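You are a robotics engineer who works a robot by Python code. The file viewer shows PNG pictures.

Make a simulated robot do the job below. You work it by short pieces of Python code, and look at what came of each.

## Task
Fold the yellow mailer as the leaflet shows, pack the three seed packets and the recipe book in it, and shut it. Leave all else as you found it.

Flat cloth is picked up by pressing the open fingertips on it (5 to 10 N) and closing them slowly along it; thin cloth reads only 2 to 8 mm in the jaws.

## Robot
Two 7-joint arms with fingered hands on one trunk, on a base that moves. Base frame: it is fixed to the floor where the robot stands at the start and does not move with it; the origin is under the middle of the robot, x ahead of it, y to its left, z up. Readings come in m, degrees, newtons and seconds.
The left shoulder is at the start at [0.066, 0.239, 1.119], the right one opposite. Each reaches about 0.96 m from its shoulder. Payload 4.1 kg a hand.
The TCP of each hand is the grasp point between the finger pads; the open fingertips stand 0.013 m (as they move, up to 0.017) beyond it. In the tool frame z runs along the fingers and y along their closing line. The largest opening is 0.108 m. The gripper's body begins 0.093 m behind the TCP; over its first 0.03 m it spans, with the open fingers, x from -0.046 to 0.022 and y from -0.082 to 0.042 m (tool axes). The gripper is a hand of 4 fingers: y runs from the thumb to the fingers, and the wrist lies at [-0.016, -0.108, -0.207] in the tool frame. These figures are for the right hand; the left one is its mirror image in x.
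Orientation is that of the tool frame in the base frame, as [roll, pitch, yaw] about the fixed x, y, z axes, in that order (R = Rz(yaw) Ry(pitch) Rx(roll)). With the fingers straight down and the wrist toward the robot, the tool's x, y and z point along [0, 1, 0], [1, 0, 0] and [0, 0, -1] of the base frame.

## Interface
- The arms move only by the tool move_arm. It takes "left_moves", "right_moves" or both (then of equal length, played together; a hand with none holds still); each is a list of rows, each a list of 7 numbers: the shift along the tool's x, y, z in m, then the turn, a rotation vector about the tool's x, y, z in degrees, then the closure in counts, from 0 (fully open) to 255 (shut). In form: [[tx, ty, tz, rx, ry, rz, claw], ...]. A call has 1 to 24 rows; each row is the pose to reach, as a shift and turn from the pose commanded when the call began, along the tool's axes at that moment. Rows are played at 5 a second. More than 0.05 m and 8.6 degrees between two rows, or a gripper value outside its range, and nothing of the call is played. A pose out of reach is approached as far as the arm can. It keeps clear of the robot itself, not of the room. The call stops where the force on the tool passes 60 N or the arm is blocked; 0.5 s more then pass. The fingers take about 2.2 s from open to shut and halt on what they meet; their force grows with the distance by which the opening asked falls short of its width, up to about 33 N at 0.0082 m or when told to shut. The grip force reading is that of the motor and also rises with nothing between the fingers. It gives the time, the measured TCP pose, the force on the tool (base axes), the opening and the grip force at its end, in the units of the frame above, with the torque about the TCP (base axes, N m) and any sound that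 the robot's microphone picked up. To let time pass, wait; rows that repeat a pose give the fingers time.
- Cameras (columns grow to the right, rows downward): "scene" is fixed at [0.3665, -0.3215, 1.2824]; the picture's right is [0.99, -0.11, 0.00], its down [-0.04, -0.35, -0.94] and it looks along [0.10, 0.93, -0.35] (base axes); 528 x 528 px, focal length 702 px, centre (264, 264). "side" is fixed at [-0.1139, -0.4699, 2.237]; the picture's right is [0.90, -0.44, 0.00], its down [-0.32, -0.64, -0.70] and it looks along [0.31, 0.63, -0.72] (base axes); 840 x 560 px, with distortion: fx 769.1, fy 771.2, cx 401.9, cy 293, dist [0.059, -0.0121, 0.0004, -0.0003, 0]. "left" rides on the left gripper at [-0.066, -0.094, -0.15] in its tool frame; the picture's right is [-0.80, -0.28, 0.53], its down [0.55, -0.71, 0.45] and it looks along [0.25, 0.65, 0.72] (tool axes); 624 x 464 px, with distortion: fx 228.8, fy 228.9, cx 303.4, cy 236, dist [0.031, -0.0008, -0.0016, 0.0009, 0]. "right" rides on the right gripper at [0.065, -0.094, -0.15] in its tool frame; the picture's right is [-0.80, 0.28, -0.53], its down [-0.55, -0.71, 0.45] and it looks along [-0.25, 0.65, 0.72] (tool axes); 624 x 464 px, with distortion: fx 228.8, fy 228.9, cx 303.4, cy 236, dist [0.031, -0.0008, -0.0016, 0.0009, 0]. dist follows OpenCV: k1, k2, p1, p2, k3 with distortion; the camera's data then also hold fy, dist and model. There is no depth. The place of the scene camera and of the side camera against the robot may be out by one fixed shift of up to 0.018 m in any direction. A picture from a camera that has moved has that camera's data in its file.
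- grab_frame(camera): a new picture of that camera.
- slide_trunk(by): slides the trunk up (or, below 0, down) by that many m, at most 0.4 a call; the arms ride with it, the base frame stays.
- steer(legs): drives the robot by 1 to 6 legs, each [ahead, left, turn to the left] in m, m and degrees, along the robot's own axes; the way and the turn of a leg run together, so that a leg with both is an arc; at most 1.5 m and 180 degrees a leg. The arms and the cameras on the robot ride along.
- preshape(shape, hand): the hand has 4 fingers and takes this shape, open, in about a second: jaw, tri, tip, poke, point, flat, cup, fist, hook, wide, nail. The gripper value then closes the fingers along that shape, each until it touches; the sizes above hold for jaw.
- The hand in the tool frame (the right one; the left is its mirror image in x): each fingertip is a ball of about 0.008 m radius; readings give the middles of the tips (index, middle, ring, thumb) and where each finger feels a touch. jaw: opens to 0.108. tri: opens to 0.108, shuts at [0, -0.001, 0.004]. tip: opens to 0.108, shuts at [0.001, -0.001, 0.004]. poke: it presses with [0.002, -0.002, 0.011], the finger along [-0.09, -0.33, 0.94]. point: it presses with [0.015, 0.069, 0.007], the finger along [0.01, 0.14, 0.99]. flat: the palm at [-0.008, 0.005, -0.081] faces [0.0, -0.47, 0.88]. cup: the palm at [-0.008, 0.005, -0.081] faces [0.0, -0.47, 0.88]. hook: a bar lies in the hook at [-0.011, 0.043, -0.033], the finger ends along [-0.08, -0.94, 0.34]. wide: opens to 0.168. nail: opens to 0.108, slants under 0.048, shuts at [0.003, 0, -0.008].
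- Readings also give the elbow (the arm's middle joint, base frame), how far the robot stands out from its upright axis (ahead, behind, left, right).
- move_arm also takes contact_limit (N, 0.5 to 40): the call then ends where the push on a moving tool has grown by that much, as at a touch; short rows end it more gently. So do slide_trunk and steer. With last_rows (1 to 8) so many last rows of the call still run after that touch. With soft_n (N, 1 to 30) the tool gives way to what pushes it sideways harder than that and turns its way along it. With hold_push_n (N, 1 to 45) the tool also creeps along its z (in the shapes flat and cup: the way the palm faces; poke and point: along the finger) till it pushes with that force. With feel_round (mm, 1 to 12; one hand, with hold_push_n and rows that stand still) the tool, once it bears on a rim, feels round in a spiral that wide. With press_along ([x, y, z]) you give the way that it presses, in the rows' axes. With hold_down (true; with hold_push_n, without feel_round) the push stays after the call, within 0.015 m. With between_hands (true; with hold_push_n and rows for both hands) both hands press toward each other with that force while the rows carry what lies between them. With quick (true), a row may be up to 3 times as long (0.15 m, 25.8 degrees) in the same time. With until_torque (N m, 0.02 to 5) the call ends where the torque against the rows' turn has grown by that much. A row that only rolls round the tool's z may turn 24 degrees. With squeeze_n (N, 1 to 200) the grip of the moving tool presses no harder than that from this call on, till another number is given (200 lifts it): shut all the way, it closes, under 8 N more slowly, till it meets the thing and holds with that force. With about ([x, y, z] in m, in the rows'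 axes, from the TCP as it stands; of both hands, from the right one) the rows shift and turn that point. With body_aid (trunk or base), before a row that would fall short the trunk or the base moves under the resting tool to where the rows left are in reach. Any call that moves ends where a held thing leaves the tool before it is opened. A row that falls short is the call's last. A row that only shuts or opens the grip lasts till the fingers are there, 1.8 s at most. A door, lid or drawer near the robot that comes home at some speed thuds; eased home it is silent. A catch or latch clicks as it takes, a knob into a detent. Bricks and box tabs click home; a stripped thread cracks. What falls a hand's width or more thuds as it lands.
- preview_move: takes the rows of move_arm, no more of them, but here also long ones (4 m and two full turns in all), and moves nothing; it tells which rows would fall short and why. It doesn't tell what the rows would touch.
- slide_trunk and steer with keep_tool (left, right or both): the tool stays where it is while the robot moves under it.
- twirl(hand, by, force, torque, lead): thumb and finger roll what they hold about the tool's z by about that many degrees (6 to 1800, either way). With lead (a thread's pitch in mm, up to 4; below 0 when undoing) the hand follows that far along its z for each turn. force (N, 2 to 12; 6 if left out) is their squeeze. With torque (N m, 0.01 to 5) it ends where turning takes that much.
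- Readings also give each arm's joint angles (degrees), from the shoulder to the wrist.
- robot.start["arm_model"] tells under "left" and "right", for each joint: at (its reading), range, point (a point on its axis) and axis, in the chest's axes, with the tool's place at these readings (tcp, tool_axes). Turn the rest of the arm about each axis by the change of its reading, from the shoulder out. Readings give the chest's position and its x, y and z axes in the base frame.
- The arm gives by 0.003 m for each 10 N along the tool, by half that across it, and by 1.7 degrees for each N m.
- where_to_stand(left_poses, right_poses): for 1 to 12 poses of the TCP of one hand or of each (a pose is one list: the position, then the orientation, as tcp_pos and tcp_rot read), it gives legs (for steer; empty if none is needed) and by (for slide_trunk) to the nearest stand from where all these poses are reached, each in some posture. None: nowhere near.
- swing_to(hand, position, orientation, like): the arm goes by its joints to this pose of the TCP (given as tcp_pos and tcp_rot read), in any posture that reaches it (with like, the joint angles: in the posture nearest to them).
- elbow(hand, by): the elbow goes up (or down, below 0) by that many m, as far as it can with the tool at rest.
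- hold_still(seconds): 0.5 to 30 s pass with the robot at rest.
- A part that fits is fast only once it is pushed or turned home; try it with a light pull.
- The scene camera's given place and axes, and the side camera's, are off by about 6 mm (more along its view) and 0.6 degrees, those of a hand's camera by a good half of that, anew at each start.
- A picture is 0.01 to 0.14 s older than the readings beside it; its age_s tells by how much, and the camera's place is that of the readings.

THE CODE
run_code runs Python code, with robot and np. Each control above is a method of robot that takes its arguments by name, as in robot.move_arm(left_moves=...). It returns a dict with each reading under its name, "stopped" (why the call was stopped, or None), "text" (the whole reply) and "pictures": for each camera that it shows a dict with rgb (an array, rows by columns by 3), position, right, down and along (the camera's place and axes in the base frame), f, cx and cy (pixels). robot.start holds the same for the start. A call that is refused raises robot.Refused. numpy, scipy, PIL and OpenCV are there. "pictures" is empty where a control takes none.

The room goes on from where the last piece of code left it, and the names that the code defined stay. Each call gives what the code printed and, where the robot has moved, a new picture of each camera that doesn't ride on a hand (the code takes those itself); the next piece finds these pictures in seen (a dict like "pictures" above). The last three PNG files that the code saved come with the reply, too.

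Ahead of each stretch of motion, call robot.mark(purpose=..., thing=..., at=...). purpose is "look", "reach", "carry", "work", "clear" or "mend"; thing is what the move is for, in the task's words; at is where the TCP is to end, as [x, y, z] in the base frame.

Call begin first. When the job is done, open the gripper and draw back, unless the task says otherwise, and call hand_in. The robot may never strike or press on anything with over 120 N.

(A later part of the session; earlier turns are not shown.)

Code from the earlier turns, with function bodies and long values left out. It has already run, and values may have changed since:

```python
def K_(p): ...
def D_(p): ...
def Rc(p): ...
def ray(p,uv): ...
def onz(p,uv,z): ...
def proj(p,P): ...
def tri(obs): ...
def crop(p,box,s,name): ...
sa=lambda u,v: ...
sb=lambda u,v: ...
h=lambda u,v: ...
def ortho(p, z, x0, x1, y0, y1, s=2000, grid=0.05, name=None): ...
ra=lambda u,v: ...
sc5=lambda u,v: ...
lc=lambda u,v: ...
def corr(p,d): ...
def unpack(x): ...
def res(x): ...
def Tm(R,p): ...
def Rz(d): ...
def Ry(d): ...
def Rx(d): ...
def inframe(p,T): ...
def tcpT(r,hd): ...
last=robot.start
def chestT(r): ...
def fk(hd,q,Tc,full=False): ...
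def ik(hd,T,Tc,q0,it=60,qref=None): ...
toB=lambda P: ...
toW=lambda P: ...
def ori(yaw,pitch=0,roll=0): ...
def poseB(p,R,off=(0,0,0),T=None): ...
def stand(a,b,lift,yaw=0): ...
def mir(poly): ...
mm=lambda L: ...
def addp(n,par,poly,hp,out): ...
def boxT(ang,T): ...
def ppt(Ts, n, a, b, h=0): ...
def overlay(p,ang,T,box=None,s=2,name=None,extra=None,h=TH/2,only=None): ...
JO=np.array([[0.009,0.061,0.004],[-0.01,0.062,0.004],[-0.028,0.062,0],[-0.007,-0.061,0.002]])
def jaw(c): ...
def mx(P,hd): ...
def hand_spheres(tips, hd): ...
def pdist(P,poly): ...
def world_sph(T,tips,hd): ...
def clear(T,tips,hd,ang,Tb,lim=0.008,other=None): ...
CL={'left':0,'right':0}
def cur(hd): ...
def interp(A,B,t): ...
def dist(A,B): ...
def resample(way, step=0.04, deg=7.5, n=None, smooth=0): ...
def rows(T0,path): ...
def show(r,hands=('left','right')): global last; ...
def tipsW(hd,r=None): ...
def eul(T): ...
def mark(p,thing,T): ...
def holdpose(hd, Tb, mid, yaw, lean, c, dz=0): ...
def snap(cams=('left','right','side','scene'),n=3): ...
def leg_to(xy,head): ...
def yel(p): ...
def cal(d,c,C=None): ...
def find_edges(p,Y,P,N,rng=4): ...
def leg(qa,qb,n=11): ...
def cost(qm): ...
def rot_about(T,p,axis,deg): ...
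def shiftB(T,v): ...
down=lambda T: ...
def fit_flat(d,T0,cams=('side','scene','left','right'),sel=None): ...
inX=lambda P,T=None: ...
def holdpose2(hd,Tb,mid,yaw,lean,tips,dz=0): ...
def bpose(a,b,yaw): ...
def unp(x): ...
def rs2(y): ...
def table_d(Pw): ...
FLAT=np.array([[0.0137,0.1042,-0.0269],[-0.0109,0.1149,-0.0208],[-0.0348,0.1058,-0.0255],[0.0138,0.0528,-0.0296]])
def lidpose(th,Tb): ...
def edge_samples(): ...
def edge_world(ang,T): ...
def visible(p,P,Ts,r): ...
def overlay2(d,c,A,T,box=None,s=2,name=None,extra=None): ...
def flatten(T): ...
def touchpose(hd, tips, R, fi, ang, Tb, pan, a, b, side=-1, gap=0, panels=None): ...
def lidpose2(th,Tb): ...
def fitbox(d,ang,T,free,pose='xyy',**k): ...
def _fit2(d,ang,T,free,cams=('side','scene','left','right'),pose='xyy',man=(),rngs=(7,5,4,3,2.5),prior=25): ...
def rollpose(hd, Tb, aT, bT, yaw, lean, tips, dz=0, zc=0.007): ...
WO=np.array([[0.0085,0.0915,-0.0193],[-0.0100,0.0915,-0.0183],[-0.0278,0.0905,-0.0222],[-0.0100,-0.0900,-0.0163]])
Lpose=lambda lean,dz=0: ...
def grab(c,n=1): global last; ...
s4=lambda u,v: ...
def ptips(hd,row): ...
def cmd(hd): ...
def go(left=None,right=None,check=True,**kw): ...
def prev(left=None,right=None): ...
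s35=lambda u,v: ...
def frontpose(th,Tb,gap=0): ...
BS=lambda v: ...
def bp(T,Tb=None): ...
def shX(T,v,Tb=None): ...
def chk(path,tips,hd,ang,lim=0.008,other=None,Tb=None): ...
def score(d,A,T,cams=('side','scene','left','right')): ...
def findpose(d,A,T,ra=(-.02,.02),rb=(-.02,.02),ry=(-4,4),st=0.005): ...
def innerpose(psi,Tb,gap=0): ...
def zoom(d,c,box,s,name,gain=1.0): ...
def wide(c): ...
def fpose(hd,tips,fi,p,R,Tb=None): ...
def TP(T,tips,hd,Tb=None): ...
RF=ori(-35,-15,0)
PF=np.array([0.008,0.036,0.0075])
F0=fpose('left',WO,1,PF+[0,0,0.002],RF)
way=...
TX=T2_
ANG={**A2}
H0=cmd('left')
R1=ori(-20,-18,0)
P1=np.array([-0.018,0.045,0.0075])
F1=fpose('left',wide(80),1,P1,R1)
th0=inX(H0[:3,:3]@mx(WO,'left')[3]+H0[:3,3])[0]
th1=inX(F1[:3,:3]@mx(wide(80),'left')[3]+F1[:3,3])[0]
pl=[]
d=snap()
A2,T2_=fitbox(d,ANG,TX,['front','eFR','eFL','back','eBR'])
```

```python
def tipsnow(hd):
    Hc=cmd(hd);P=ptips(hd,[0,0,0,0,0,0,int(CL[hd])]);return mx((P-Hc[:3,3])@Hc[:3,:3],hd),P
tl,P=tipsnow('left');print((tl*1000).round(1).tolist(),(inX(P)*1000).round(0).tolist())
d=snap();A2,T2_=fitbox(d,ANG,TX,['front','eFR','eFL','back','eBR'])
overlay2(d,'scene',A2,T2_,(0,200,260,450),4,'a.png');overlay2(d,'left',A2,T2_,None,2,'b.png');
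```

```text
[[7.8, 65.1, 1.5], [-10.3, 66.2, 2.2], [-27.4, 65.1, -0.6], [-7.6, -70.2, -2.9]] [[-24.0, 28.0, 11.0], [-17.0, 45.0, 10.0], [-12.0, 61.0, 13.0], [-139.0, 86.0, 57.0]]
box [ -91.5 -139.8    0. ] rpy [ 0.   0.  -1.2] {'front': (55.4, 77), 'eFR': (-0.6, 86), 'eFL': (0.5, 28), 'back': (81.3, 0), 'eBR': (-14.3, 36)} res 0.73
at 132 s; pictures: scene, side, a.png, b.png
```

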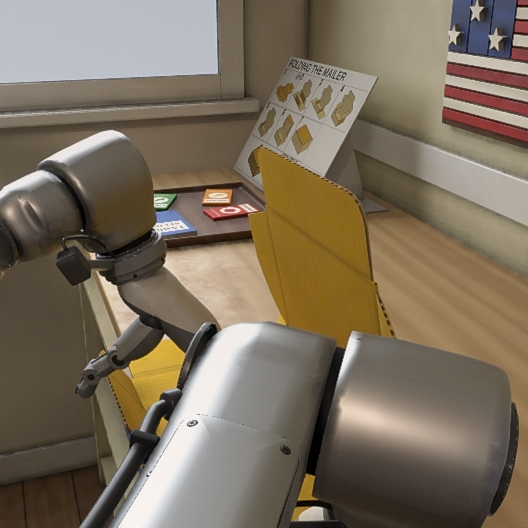

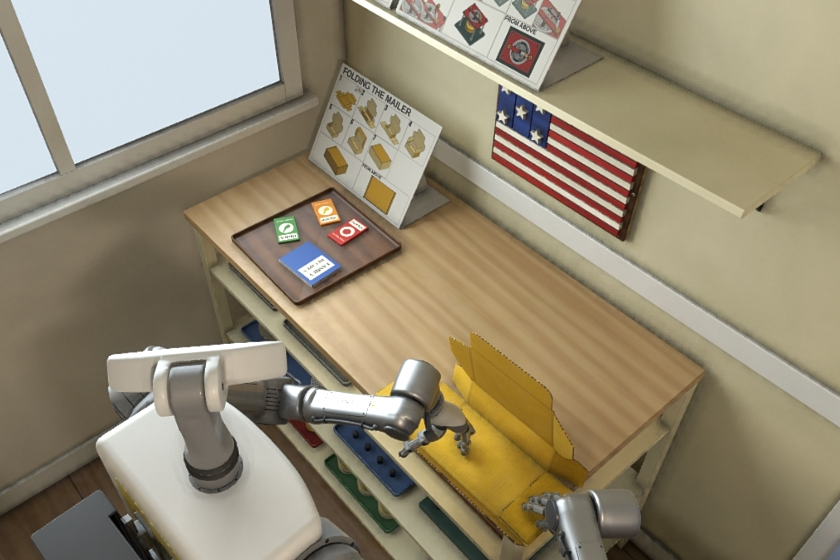

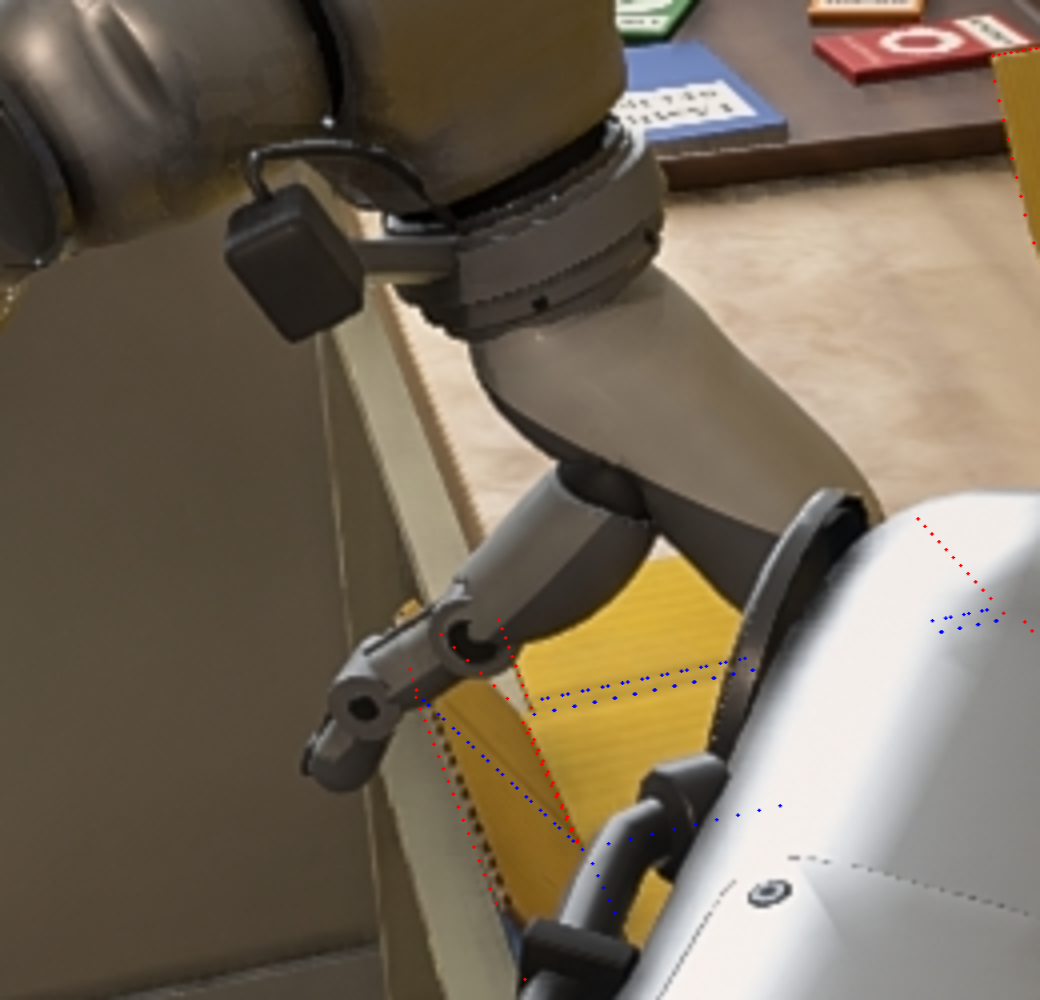

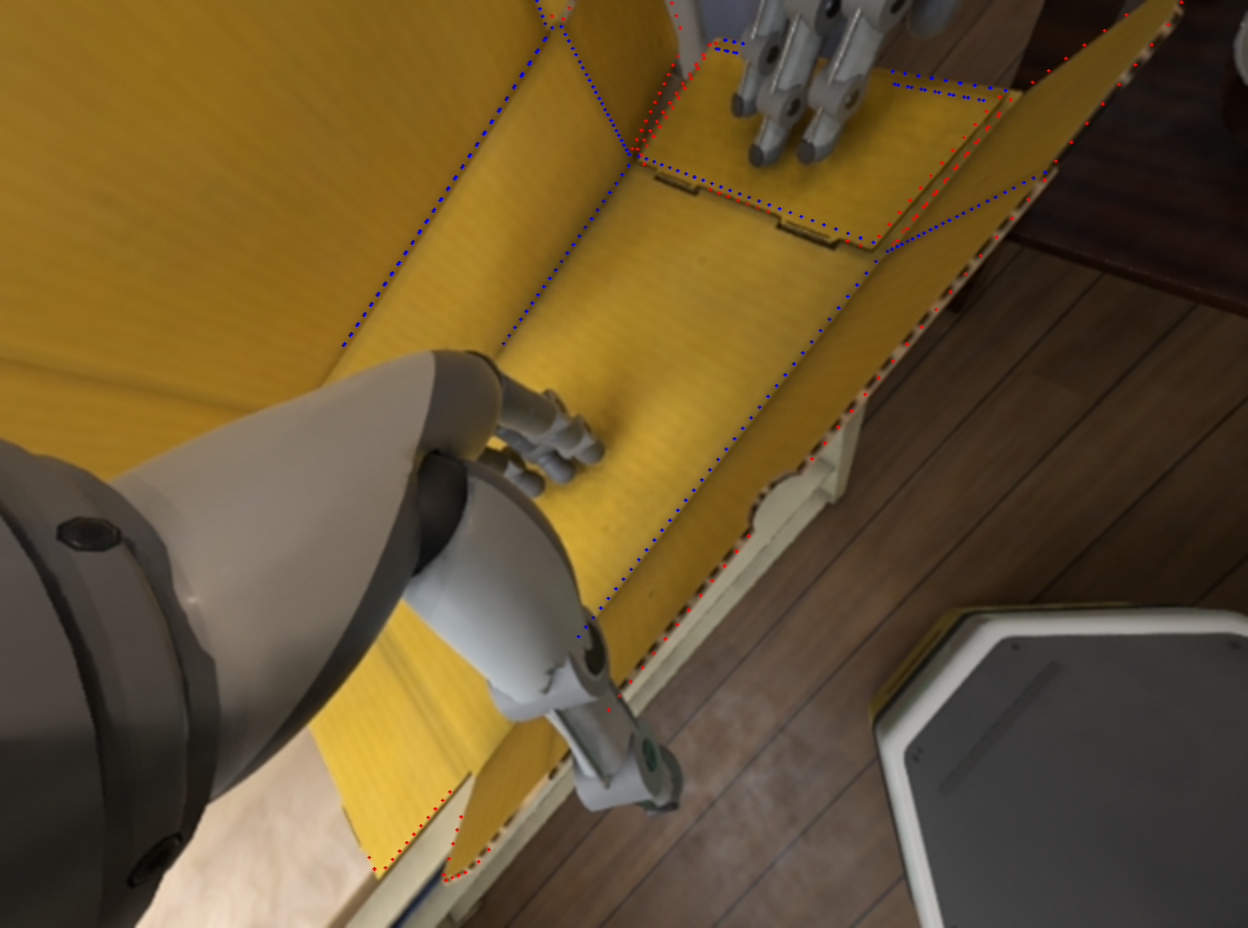

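```python
def intool(d,c,uv,hd,x):
    p=cal(d,c);T=tcpT(d['r'],hd);o=(p['position']-T[:3,3])@T[:3,:3];v=np.ravel(ray(p,uv))@T[:3,:3];return o+v*(x-o[0])/v[0]
for n,uv,x in(('tip',(340,755),.007),('IP',(362,707),-.002),('MCP',(472,637),-.004),('CMC',(600,480),-.005),('under mid',(425,702),.005),('under MCP',(490,675),.005),('under meta',(600,600),.005),('web',(660,535),.005)):
    q=intool(d,'scene',(uv[0]/4-.4,200+uv[1]/4-.4),'left',x);T=cur('left');print(n,(q*1000).round(0),(inX(T[:3,:3]@q+T[:3,3])*1000).round(0))
```

```text
tip [  7. -72.  -6.] [[-140.   87.   61.]]
IP [ -2. -70. -26.] [[-135.   76.   80.]]
MCP [ -4. -50. -53.] [[-110.   64.   99.]]
CMC [  -5.  -31. -102.] [[-80.  52. 140.]]
under mid [  5. -56. -28.] [[-120.   78.   76.]]
under MCP [  5. -43. -39.] [[-105.   72.   83.]]
under meta [  5. -23. -66.] [[-79.  63. 103.]]
web [  5. -14. -87.] [[-65.  58. 120.]]
at 132 s; pictures: none, as the robot has not moved
```

```python
H0=cmd('left')
pl=[(shX(H0,[a/1000,0,z/1000]),80) for a,z in((6,0),(13,0.5),(20,1),(27,0),(33,-2.5),(38,-5),(40,-7))]
print(clear(pl[-1][0],tl,'left',{**ANG,'front':86,'back':88},TX,0.03))
mark('work','mailer: prop the front wall, hold the base',pl[-1][0])
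r=go(left=pl)
print(inX(tipsW('left'))*1000)
d=snap();A2,T2_=fitbox(d,{**ANG,'front':83},TX,['front','eFR','eFL','back','eBR'])
overlay2(d,'right',A2,T2_,None,2,'a.png');overlay2(d,'left',A2,T2_,None,2,'b.png');
```

```text
{'base': 'mid2:-5', 'front': 'th2:-5', 'tuck': 'wrist:28', 'eFL': 'th2:24', 'table': 'mid2:-3'}
t 133.5 stopped: None {"left joints allow a turn about the tool's z of": [210.0, -30.0], 'stops so far': '1, the hardest at 62 N'}
  left B [-131.2  -84.    29.7] F [-2.9 -0.2  7.8] M [-0.04 -0.27 -0.05] w 0.1147 g 0.0 q [  35   17  -48  109   27 -100   43] elb [-0.35  0.21  0.14] {'left_touch': [None, [0.012, 0.063, 0.0115], None, [0.0069, -0.0501, -0.028]]}
  right B [-141.4 -385.    13.2] F [ 0.4 -0.1  5.6] M [ 0.62 -0.23 -0.02] w 0.1037 g 0.0 q [ 31  60 -45 115  72 -68 -23] elb [-0.42 -0.65  0.27] {'right_touch': [None, [-0.0115, 0.1157, -0.0163], None, None]}
[[ 13.70374294  25.8769677    8.24720888]
 [ 16.10339804  44.27068614   9.34392097]
 [ 27.95255761  58.99174955  11.35083643]
 [-94.15356537  82.84368502  47.61996803]]
box [ -93.  -139.8    0. ] rpy [ 0.   0.  -1.5] {'front': (82.4, 46), 'eFR': (-1.2, 63), 'eFL': (-1.2, 42), 'back': (81.0, 0), 'eBR': (-18.8, 38)} res 0.58
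at 133 s; pictures: scene, side, a.png, b.png
```

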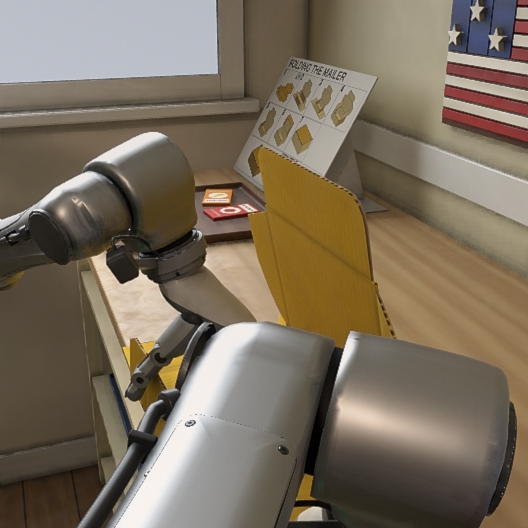

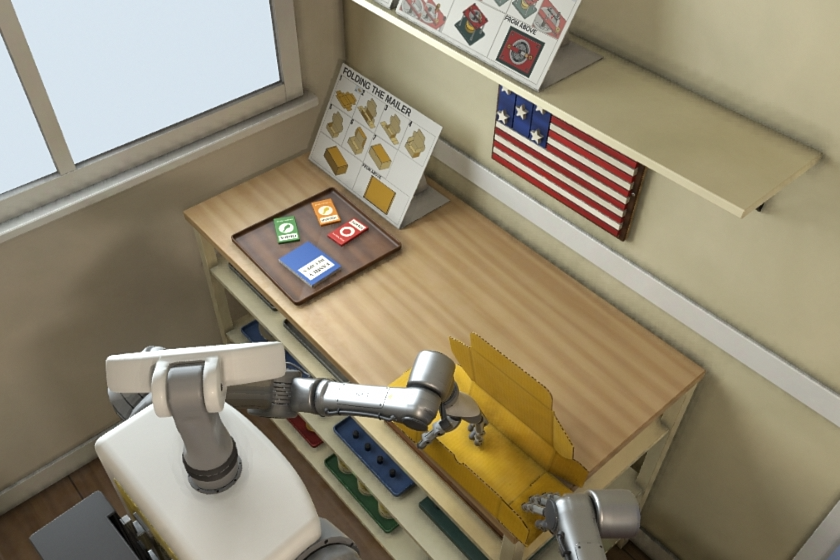

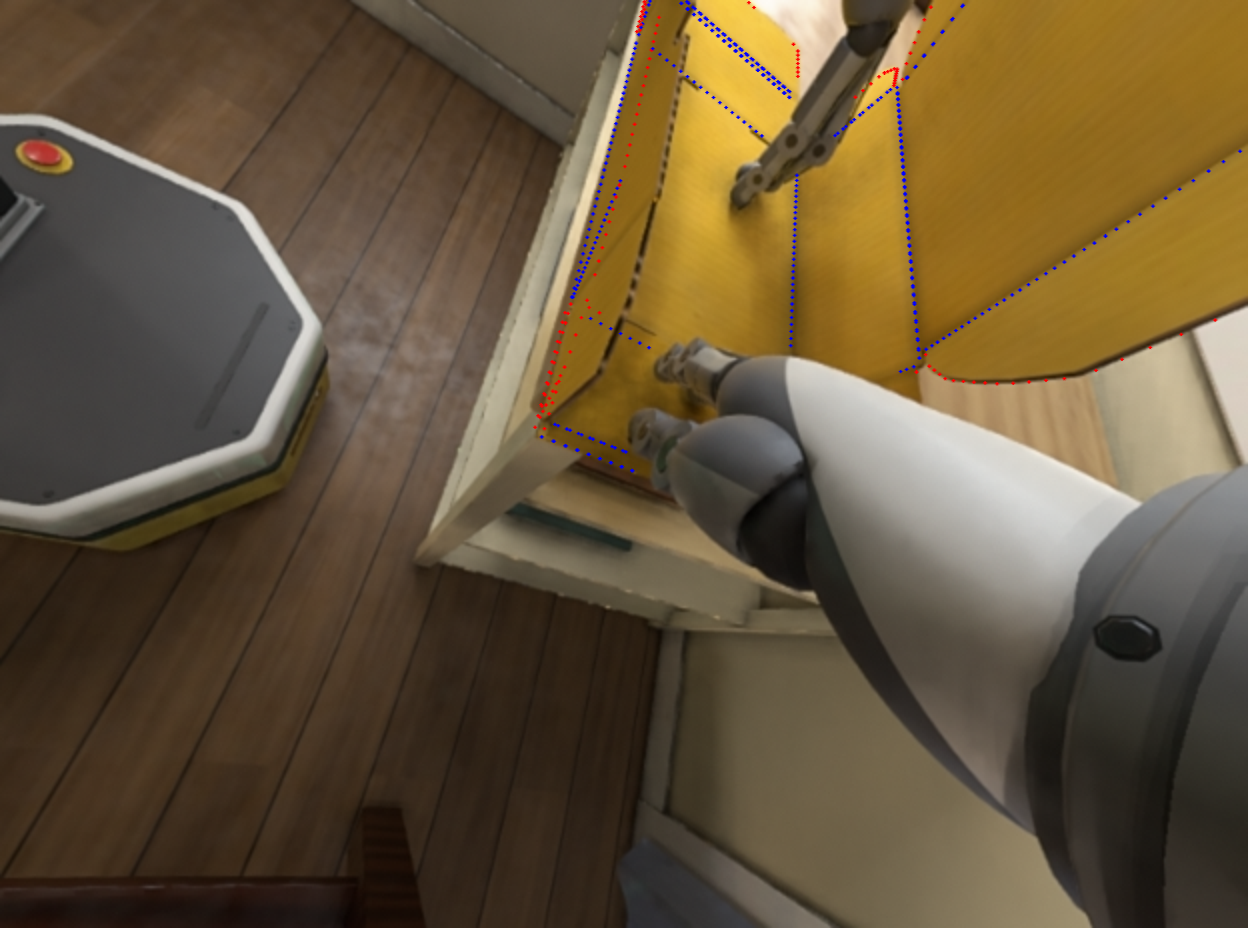

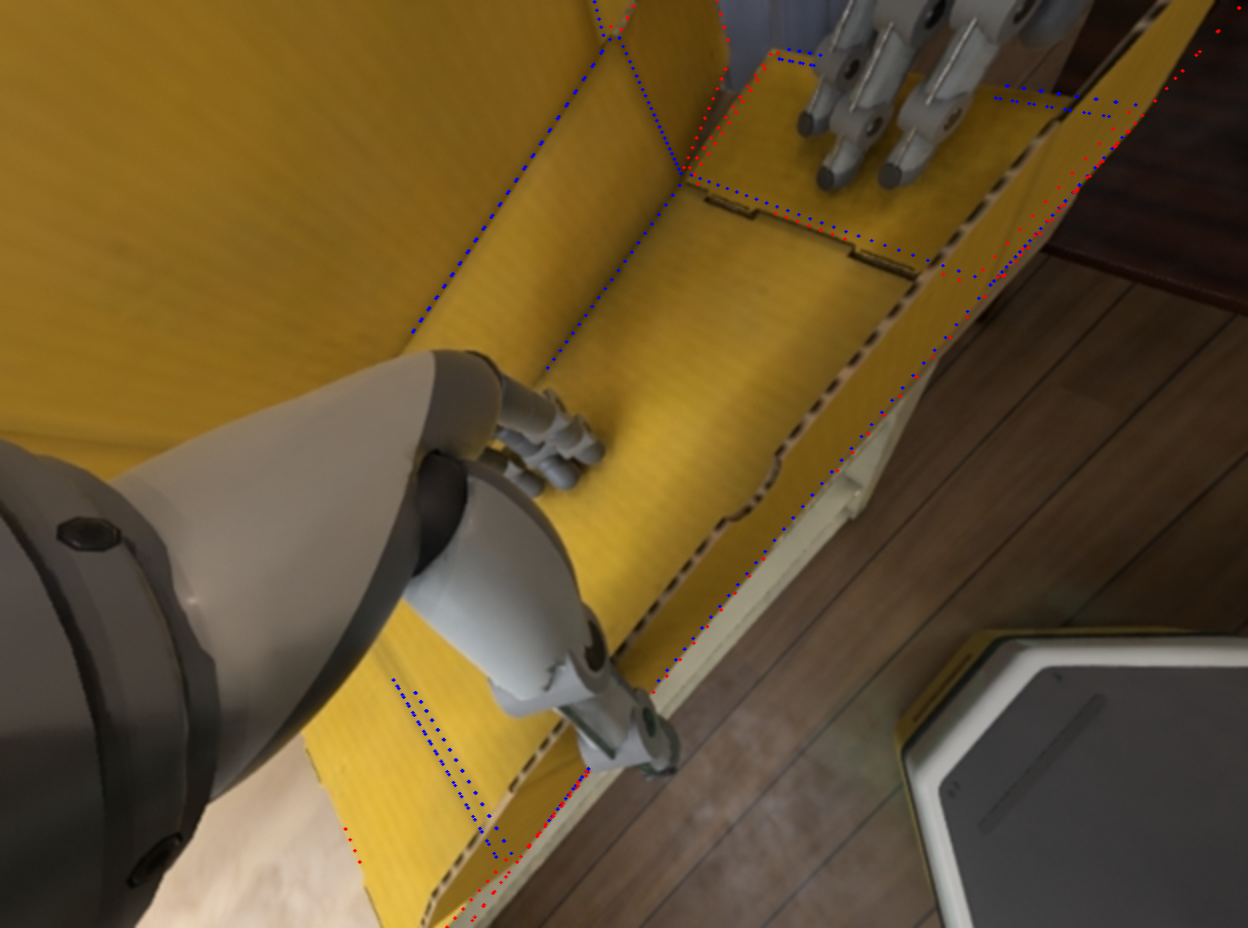

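```python
T=cur('left');print(inX(T[:3,:3]@np.array(last['left_touch'][3])+T[:3,3])*1000,last['left_fingertips'])
A2,T2_=fitbox(d,{**ANG,'front':96,'eFR':0,'eFL':0},TX,['front','eFR','eFL','back','eBR'])
overlay2(d,'right',A2,T2_,None,2,'a.png');overlay2(d,'left',A2,T2_,None,2,'b.png');
```

```text
[[-75.52534411  74.81116002  71.45183567]] [[-0.0085, 0.0648, 0.0022], [0.0096, 0.0606, 0.0024], [0.0275, 0.0658, -0.0013], [0.008, -0.0623, 0.0008]]
box [ -92.8 -139.8    0. ] rpy [ 0.   0.  -1.5] {'front': (94.5, 74), 'eFR': (-2.3, 81), 'eFL': (-1.9, 55), 'back': (81.0, 0), 'eBR': (-18.3, 38)} res 0.54
at 133 s; pictures: a.png, b.png
```

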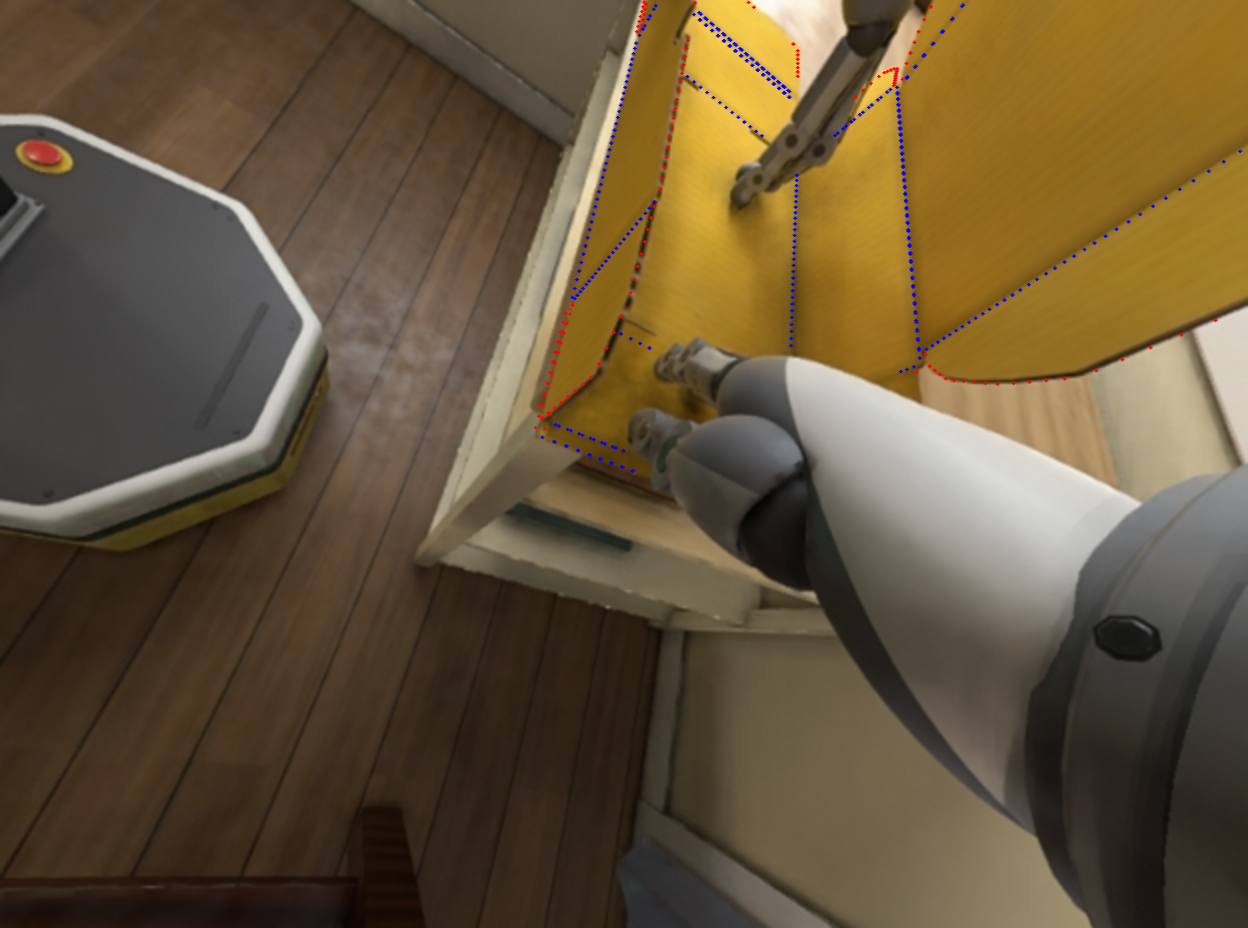

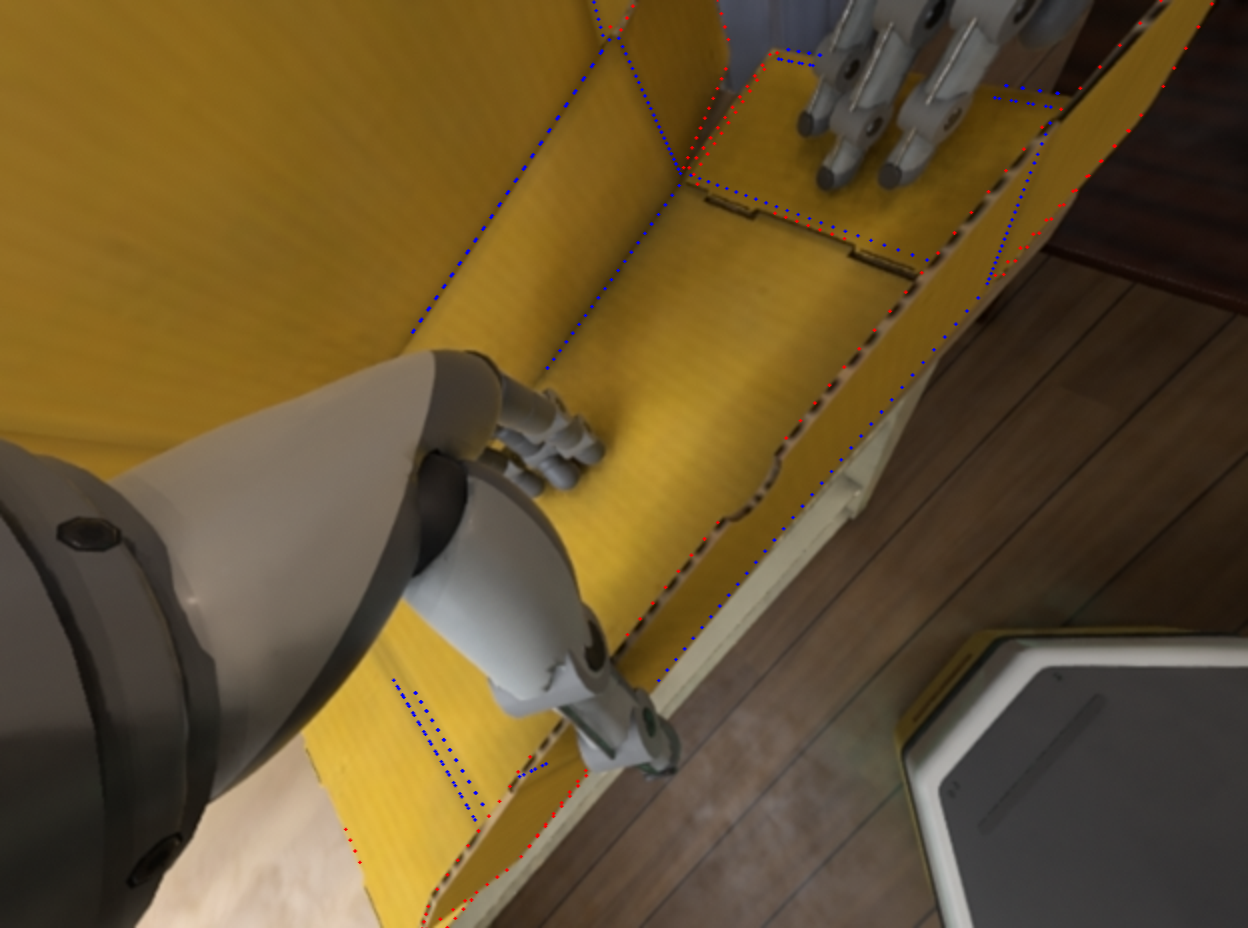

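```python
TX=T2_;ANG={**A2};H0=cmd('left')
pl=[(shX(H0,[a/1000,0,z/1000]),80) for a,z in((-4,2.5),(-12,3),(-18,2),(-20,-1.5),(-20,-4.5))]
mark('work','mailer: prop the front wall, hold the base',pl[-1][0])
r=go(left=pl)
print(inX(tipsW('left'))*1000)
d=snap();A2,T2_=fitbox(d,{**ANG,'front':83},TX,['front','eFR','eFL','back','eBR'])
overlay2(d,'right',A2,T2_,None,2,'a.png');overlay2(d,'left',A2,T2_,None,2,'b.png');
```

```text
t 135.0 stopped: None {"left joints allow a turn about the tool's z of": [220.0, -30.0], 'stops so far': '1, the hardest at 62 N'}
  left B [-145.2  -80.6   28.8] F [ 3.4  1.6 12.9] M [-0.15 -0.89  0.25] w 0.1185 g 9.7 q [  33   18  -49  113   24 -100   45] elb [-0.37  0.21  0.13] {'left_touch': [None, [0.008, 0.0759, 0.0076], None, [0.0058, -0.0526, -0.0276]]}
  right B [-140.9 -384.9   13.2] F [0.3 0.9 6. ] M [ 0.67 -0.28  0.02] w 0.1037 g 0.1 q [ 31  60 -45 115  72 -68 -23] elb [-0.42 -0.64  0.27] {'right_touch': [None, [-0.0108, 0.1161, -0.0163], None, None]}
[[   1.74123052   30.39662454    9.67590426]
 [  14.95319537   46.76303247    8.75684154]
 [  15.31988042   62.91703306   12.19250846]
 [-110.50312351   85.57765749   48.42933753]]
box [ -94.1 -140.5    0. ] rpy [ 0.   0.  -1.6] {'front': (77.6, 35), 'eFR': (-2.9, 60), 'eFL': (-1.6, 11), 'back': (80.8, 0), 'eBR': (-18.9, 36)} res 0.7
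at 136 s; pictures: scene, side, a.png, b.png
```

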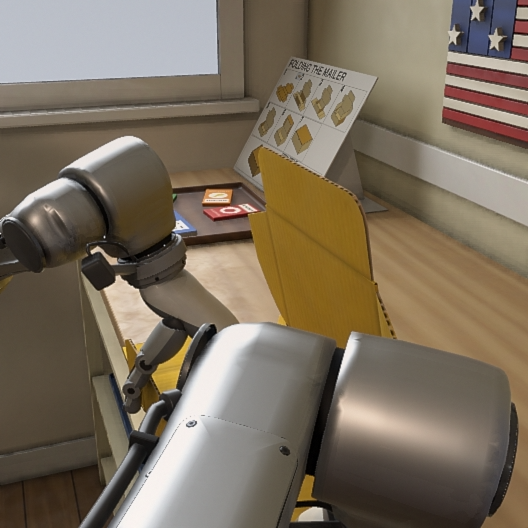

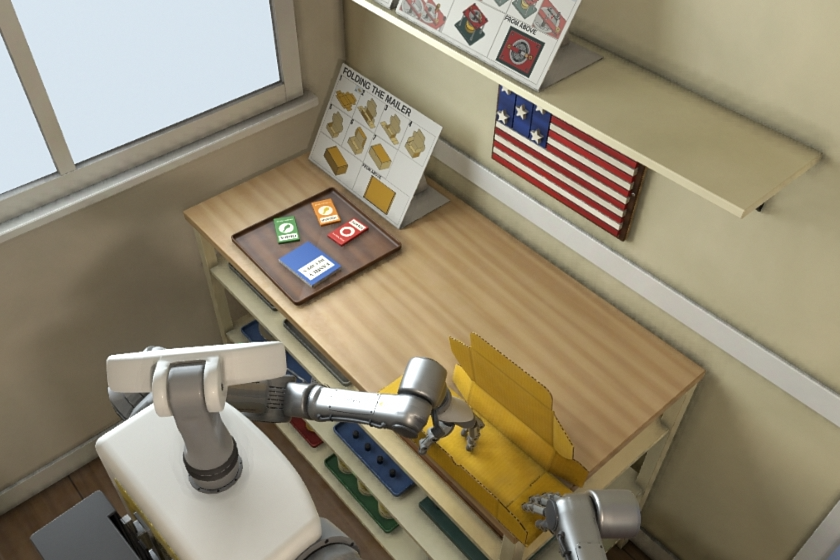

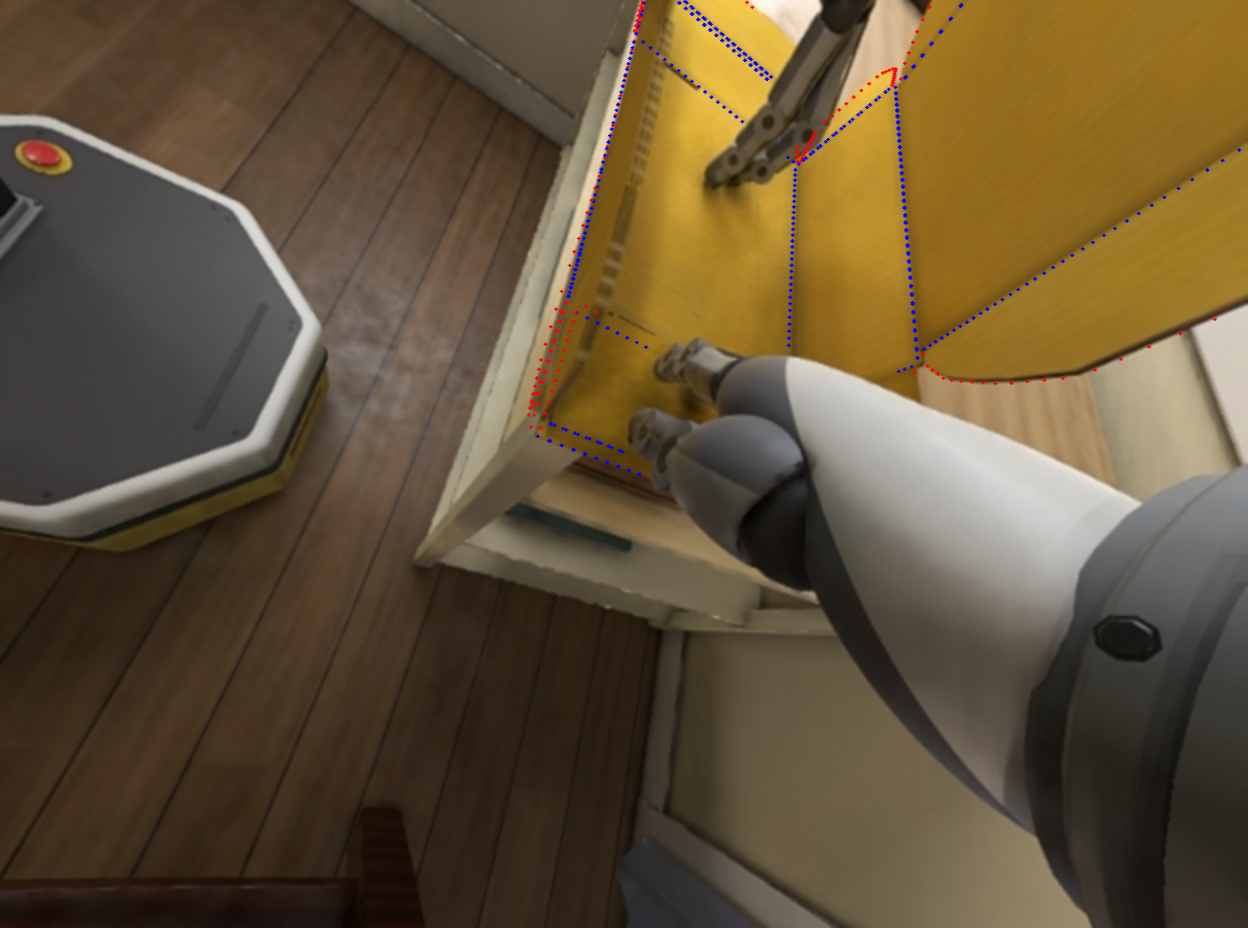

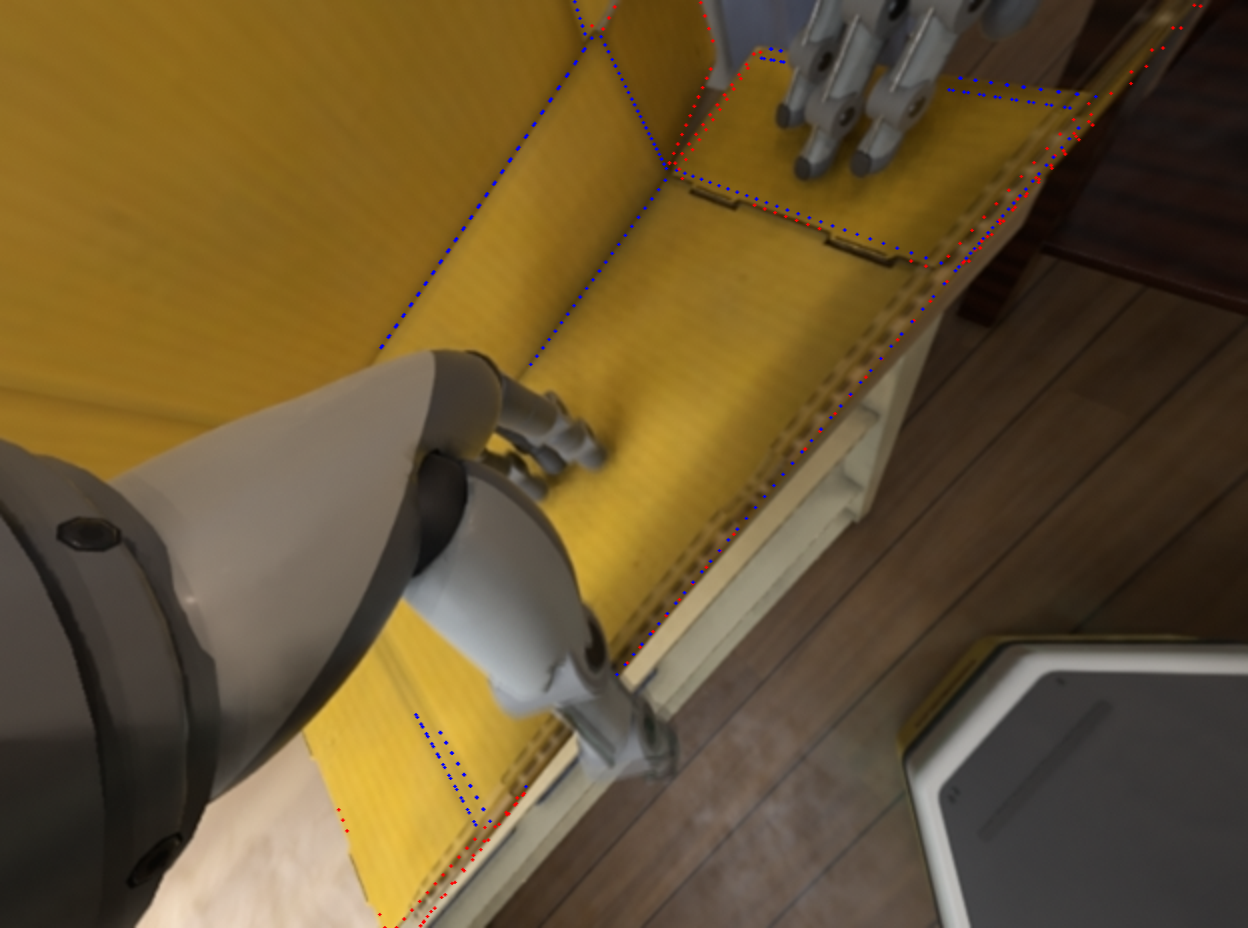

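```python
tl,P=tipsnow('left');print((tl*1000).round(1).tolist(),(inX(P)*1000).round(0).tolist())
d=snap()
def fit1(d,A,T,k,vals):
    sc=[score(d,{**A,k:v},T) for v in vals];return {**A,k:float(vals[int(np.argmax(sc))])}
A0=fit1(d,{**A2,'eFR':0,'eFL':0},T2_,'front',np.arange(70,115,1.5));print(A0['front'])
A2,T2_=fitbox(d,A0,T2_,['front','eFR','eFL','back','eBR'])
overlay2(d,'right',A2,T2_,None,2,'a.png');overlay2(d,'left',A2,T2_,None,2,'b.png');zoom(d,'scene',(60,230,260,450),4,'c.png')
```

```text
[[8.0, 56.5, 4.8], [-10.7, 65.5, 0.8], [-27.4, 60.0, 0.5], [-6.2, -49.3, 3.4]] [[-12.0, 31.0, -1.0], [4.0, 46.0, 0.0], [4.0, 63.0, 2.0], [-101.0, 79.0, 33.0]]
86.5
box [ -93.3 -140.1    0. ] rpy [ 0.   0.  -1.5] {'front': (87.7, 73), 'eFR': (-1.4, 82), 'eFL': (-1.6, 31), 'back': (81.0, 0), 'eBR': (-19.1, 37)} res 0.63
at 136 s; pictures: scene, side, a.png, b.png, c.png
```

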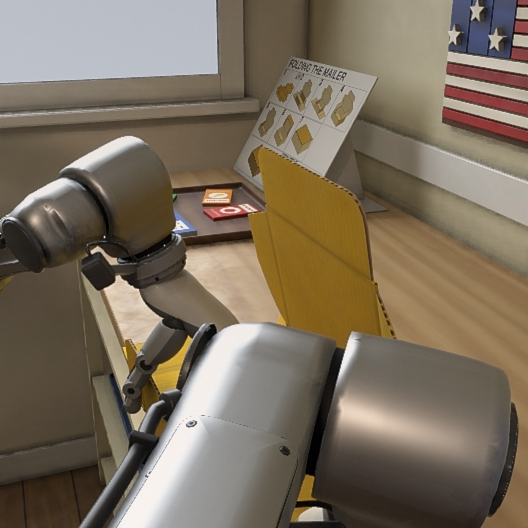

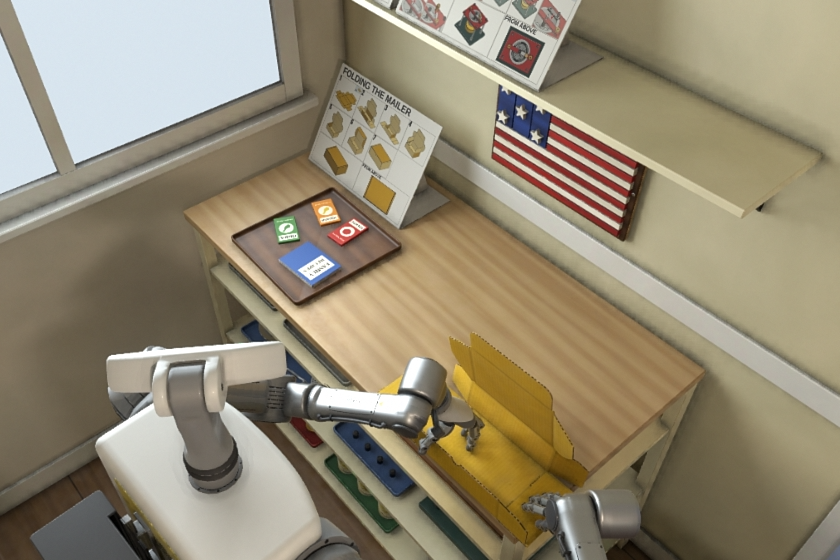

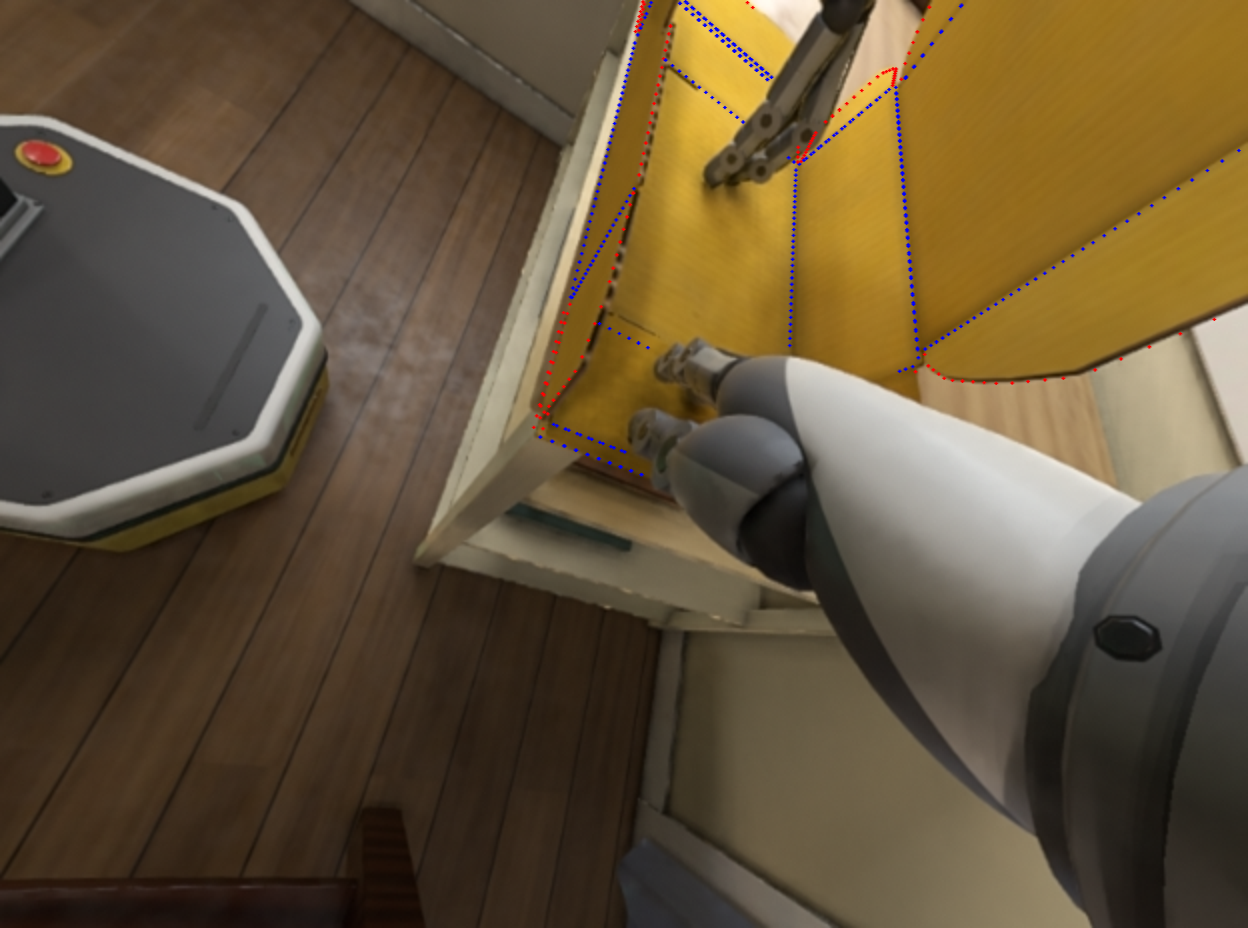

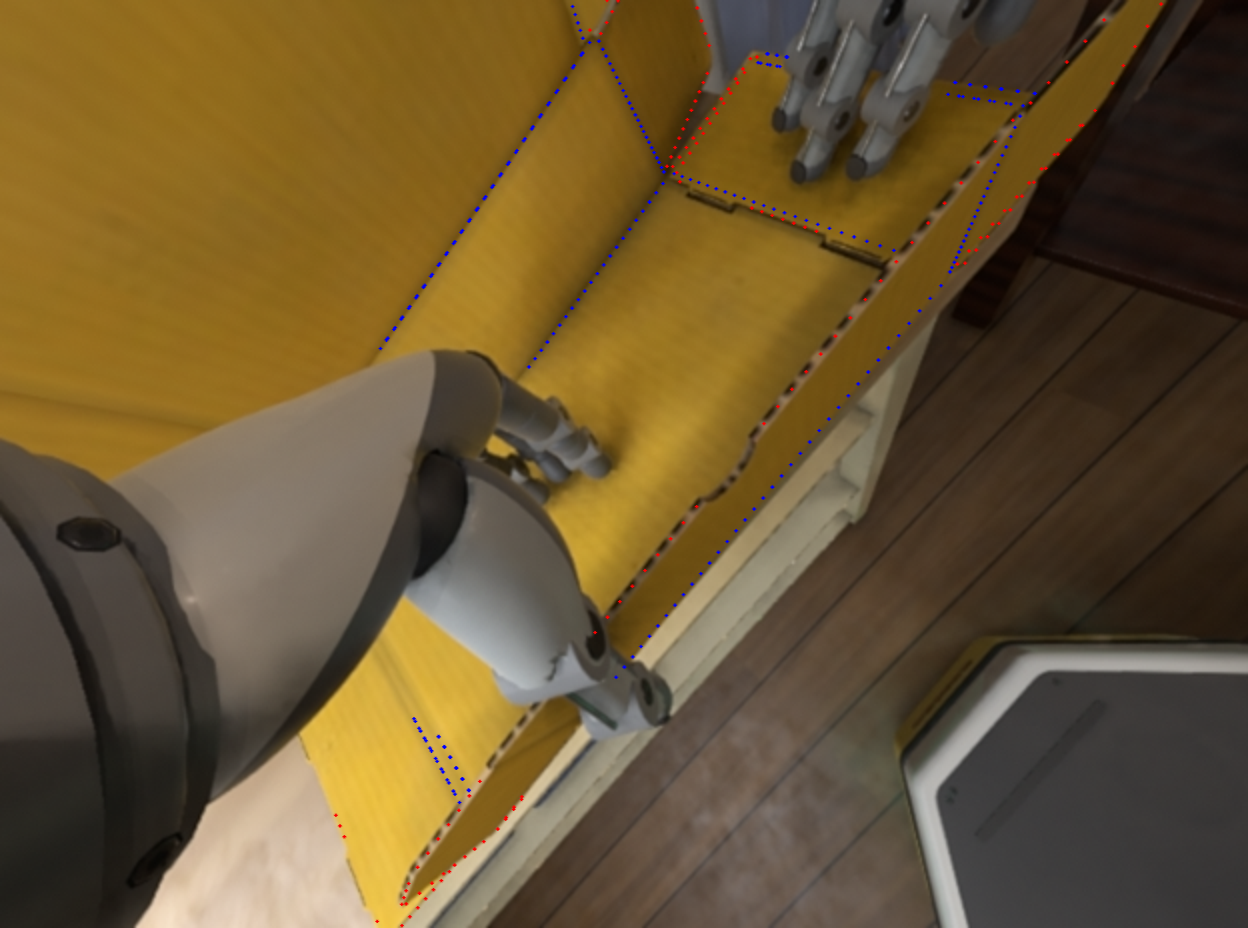

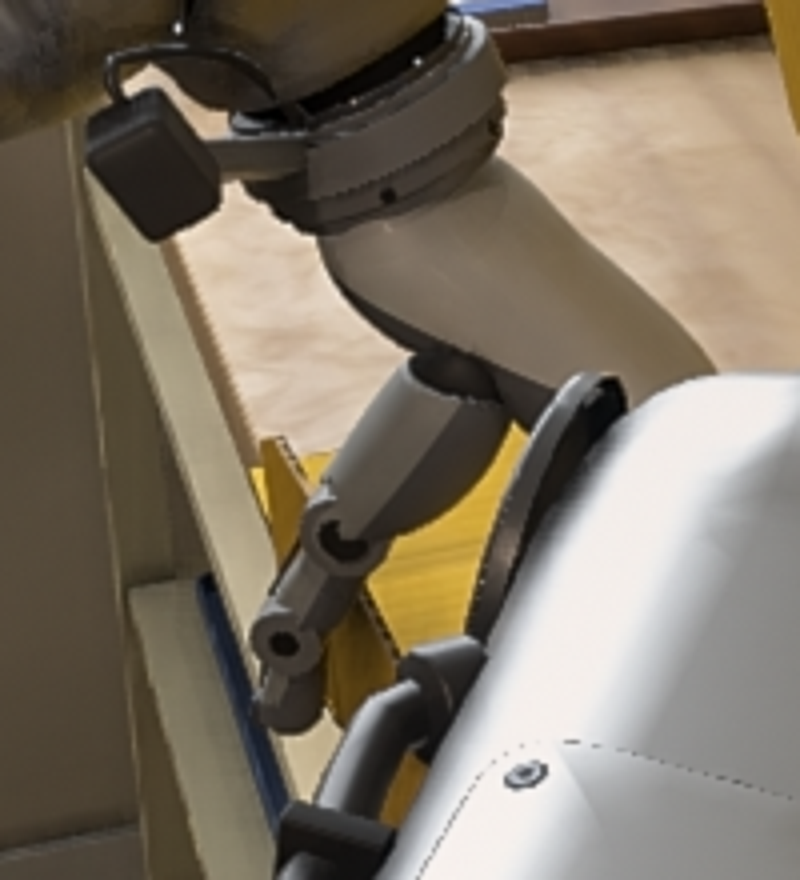

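```python
TX=T2_;ANG={**A2,'eFR':0,'eFL':0}
for n,uv,x in(('tip',(288,708),.006),('IP',(284,642),-.002),('MCP',(345,535),-.004),('CMC',(455,378),-.005),('under meta',(460,505),.005)):
    q=intool(d,'scene',(60+uv[0]/4-.4,230+uv[1]/4-.4),'left',x);print(n,(q*1000).round(0))
R0=cmd('right');LH=(cur('left'),tl,'left')
ps=[172,160,146,132,118,104,90,76,62]
p=[(innerpose(s,TX,g)[0],0) for s,g in zip(ps,[0,0,0,0,0,0,0,0.002,0.006])]
for (T,_),s in zip(p,ps): print(s,bp(T),clear(T,FLAT,'right',{**ANG,**innerpose(s,TX)[1]},TX,0.02,LH))
```

```text
tip [  6. -47.   8.]
IP [ -2. -52. -16.]
MCP [ -4. -45. -50.]
CMC [ -5. -29. -98.]
under meta [  5. -19. -59.]
172 ([-45.0, -250.0, 25.0], 'yaw/pitch/roll', [74.0, -14.0, 0.0]) {'outR': 'mid2:10', 'inR': 'mid2:-0', 'table': 'mid2:12'}
160 ([-45.0, -254.0, 29.0], 'yaw/pitch/roll', [74.0, -11.0, 0.0]) {'outR': 'mid2:19', 'inR': 'mid2:-0'}
146 ([-45.0, -262.0, 33.0], 'yaw/pitch/roll', [74.0, -8.0, -0.0]) {'inR': 'mid2:-0'}
132 ([-45.0, -272.0, 35.0], 'yaw/pitch/roll', [74.0, -5.0, 0.0]) {'inR': 'mid2:-0'}
118 ([-45.0, -283.0, 34.0], 'yaw/pitch/roll', [73.0, -2.0, 0.0]) {'inR': 'mid2:-0'}
104 ([-46.0, -294.0, 29.0], 'yaw/pitch/roll', [73.0, 1.0, -0.0]) {'inR': 'mid2:-0'}
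90 ([-47.0, -305.0, 22.0], 'yaw/pitch/roll', [72.0, 5.0, 0.0]) {'inR': 'mid2:-0'}
76 ([-49.0, -317.0, 12.0], 'yaw/pitch/roll', [71.0, 8.0, 0.0]) {'inR': 'mid2:2'}
62 ([-50.0, -329.0, -2.0], 'yaw/pitch/roll', [70.0, 11.0, 0.0]) {'inR': 'mid2:6'}
at 136 s; pictures: scene, side
```

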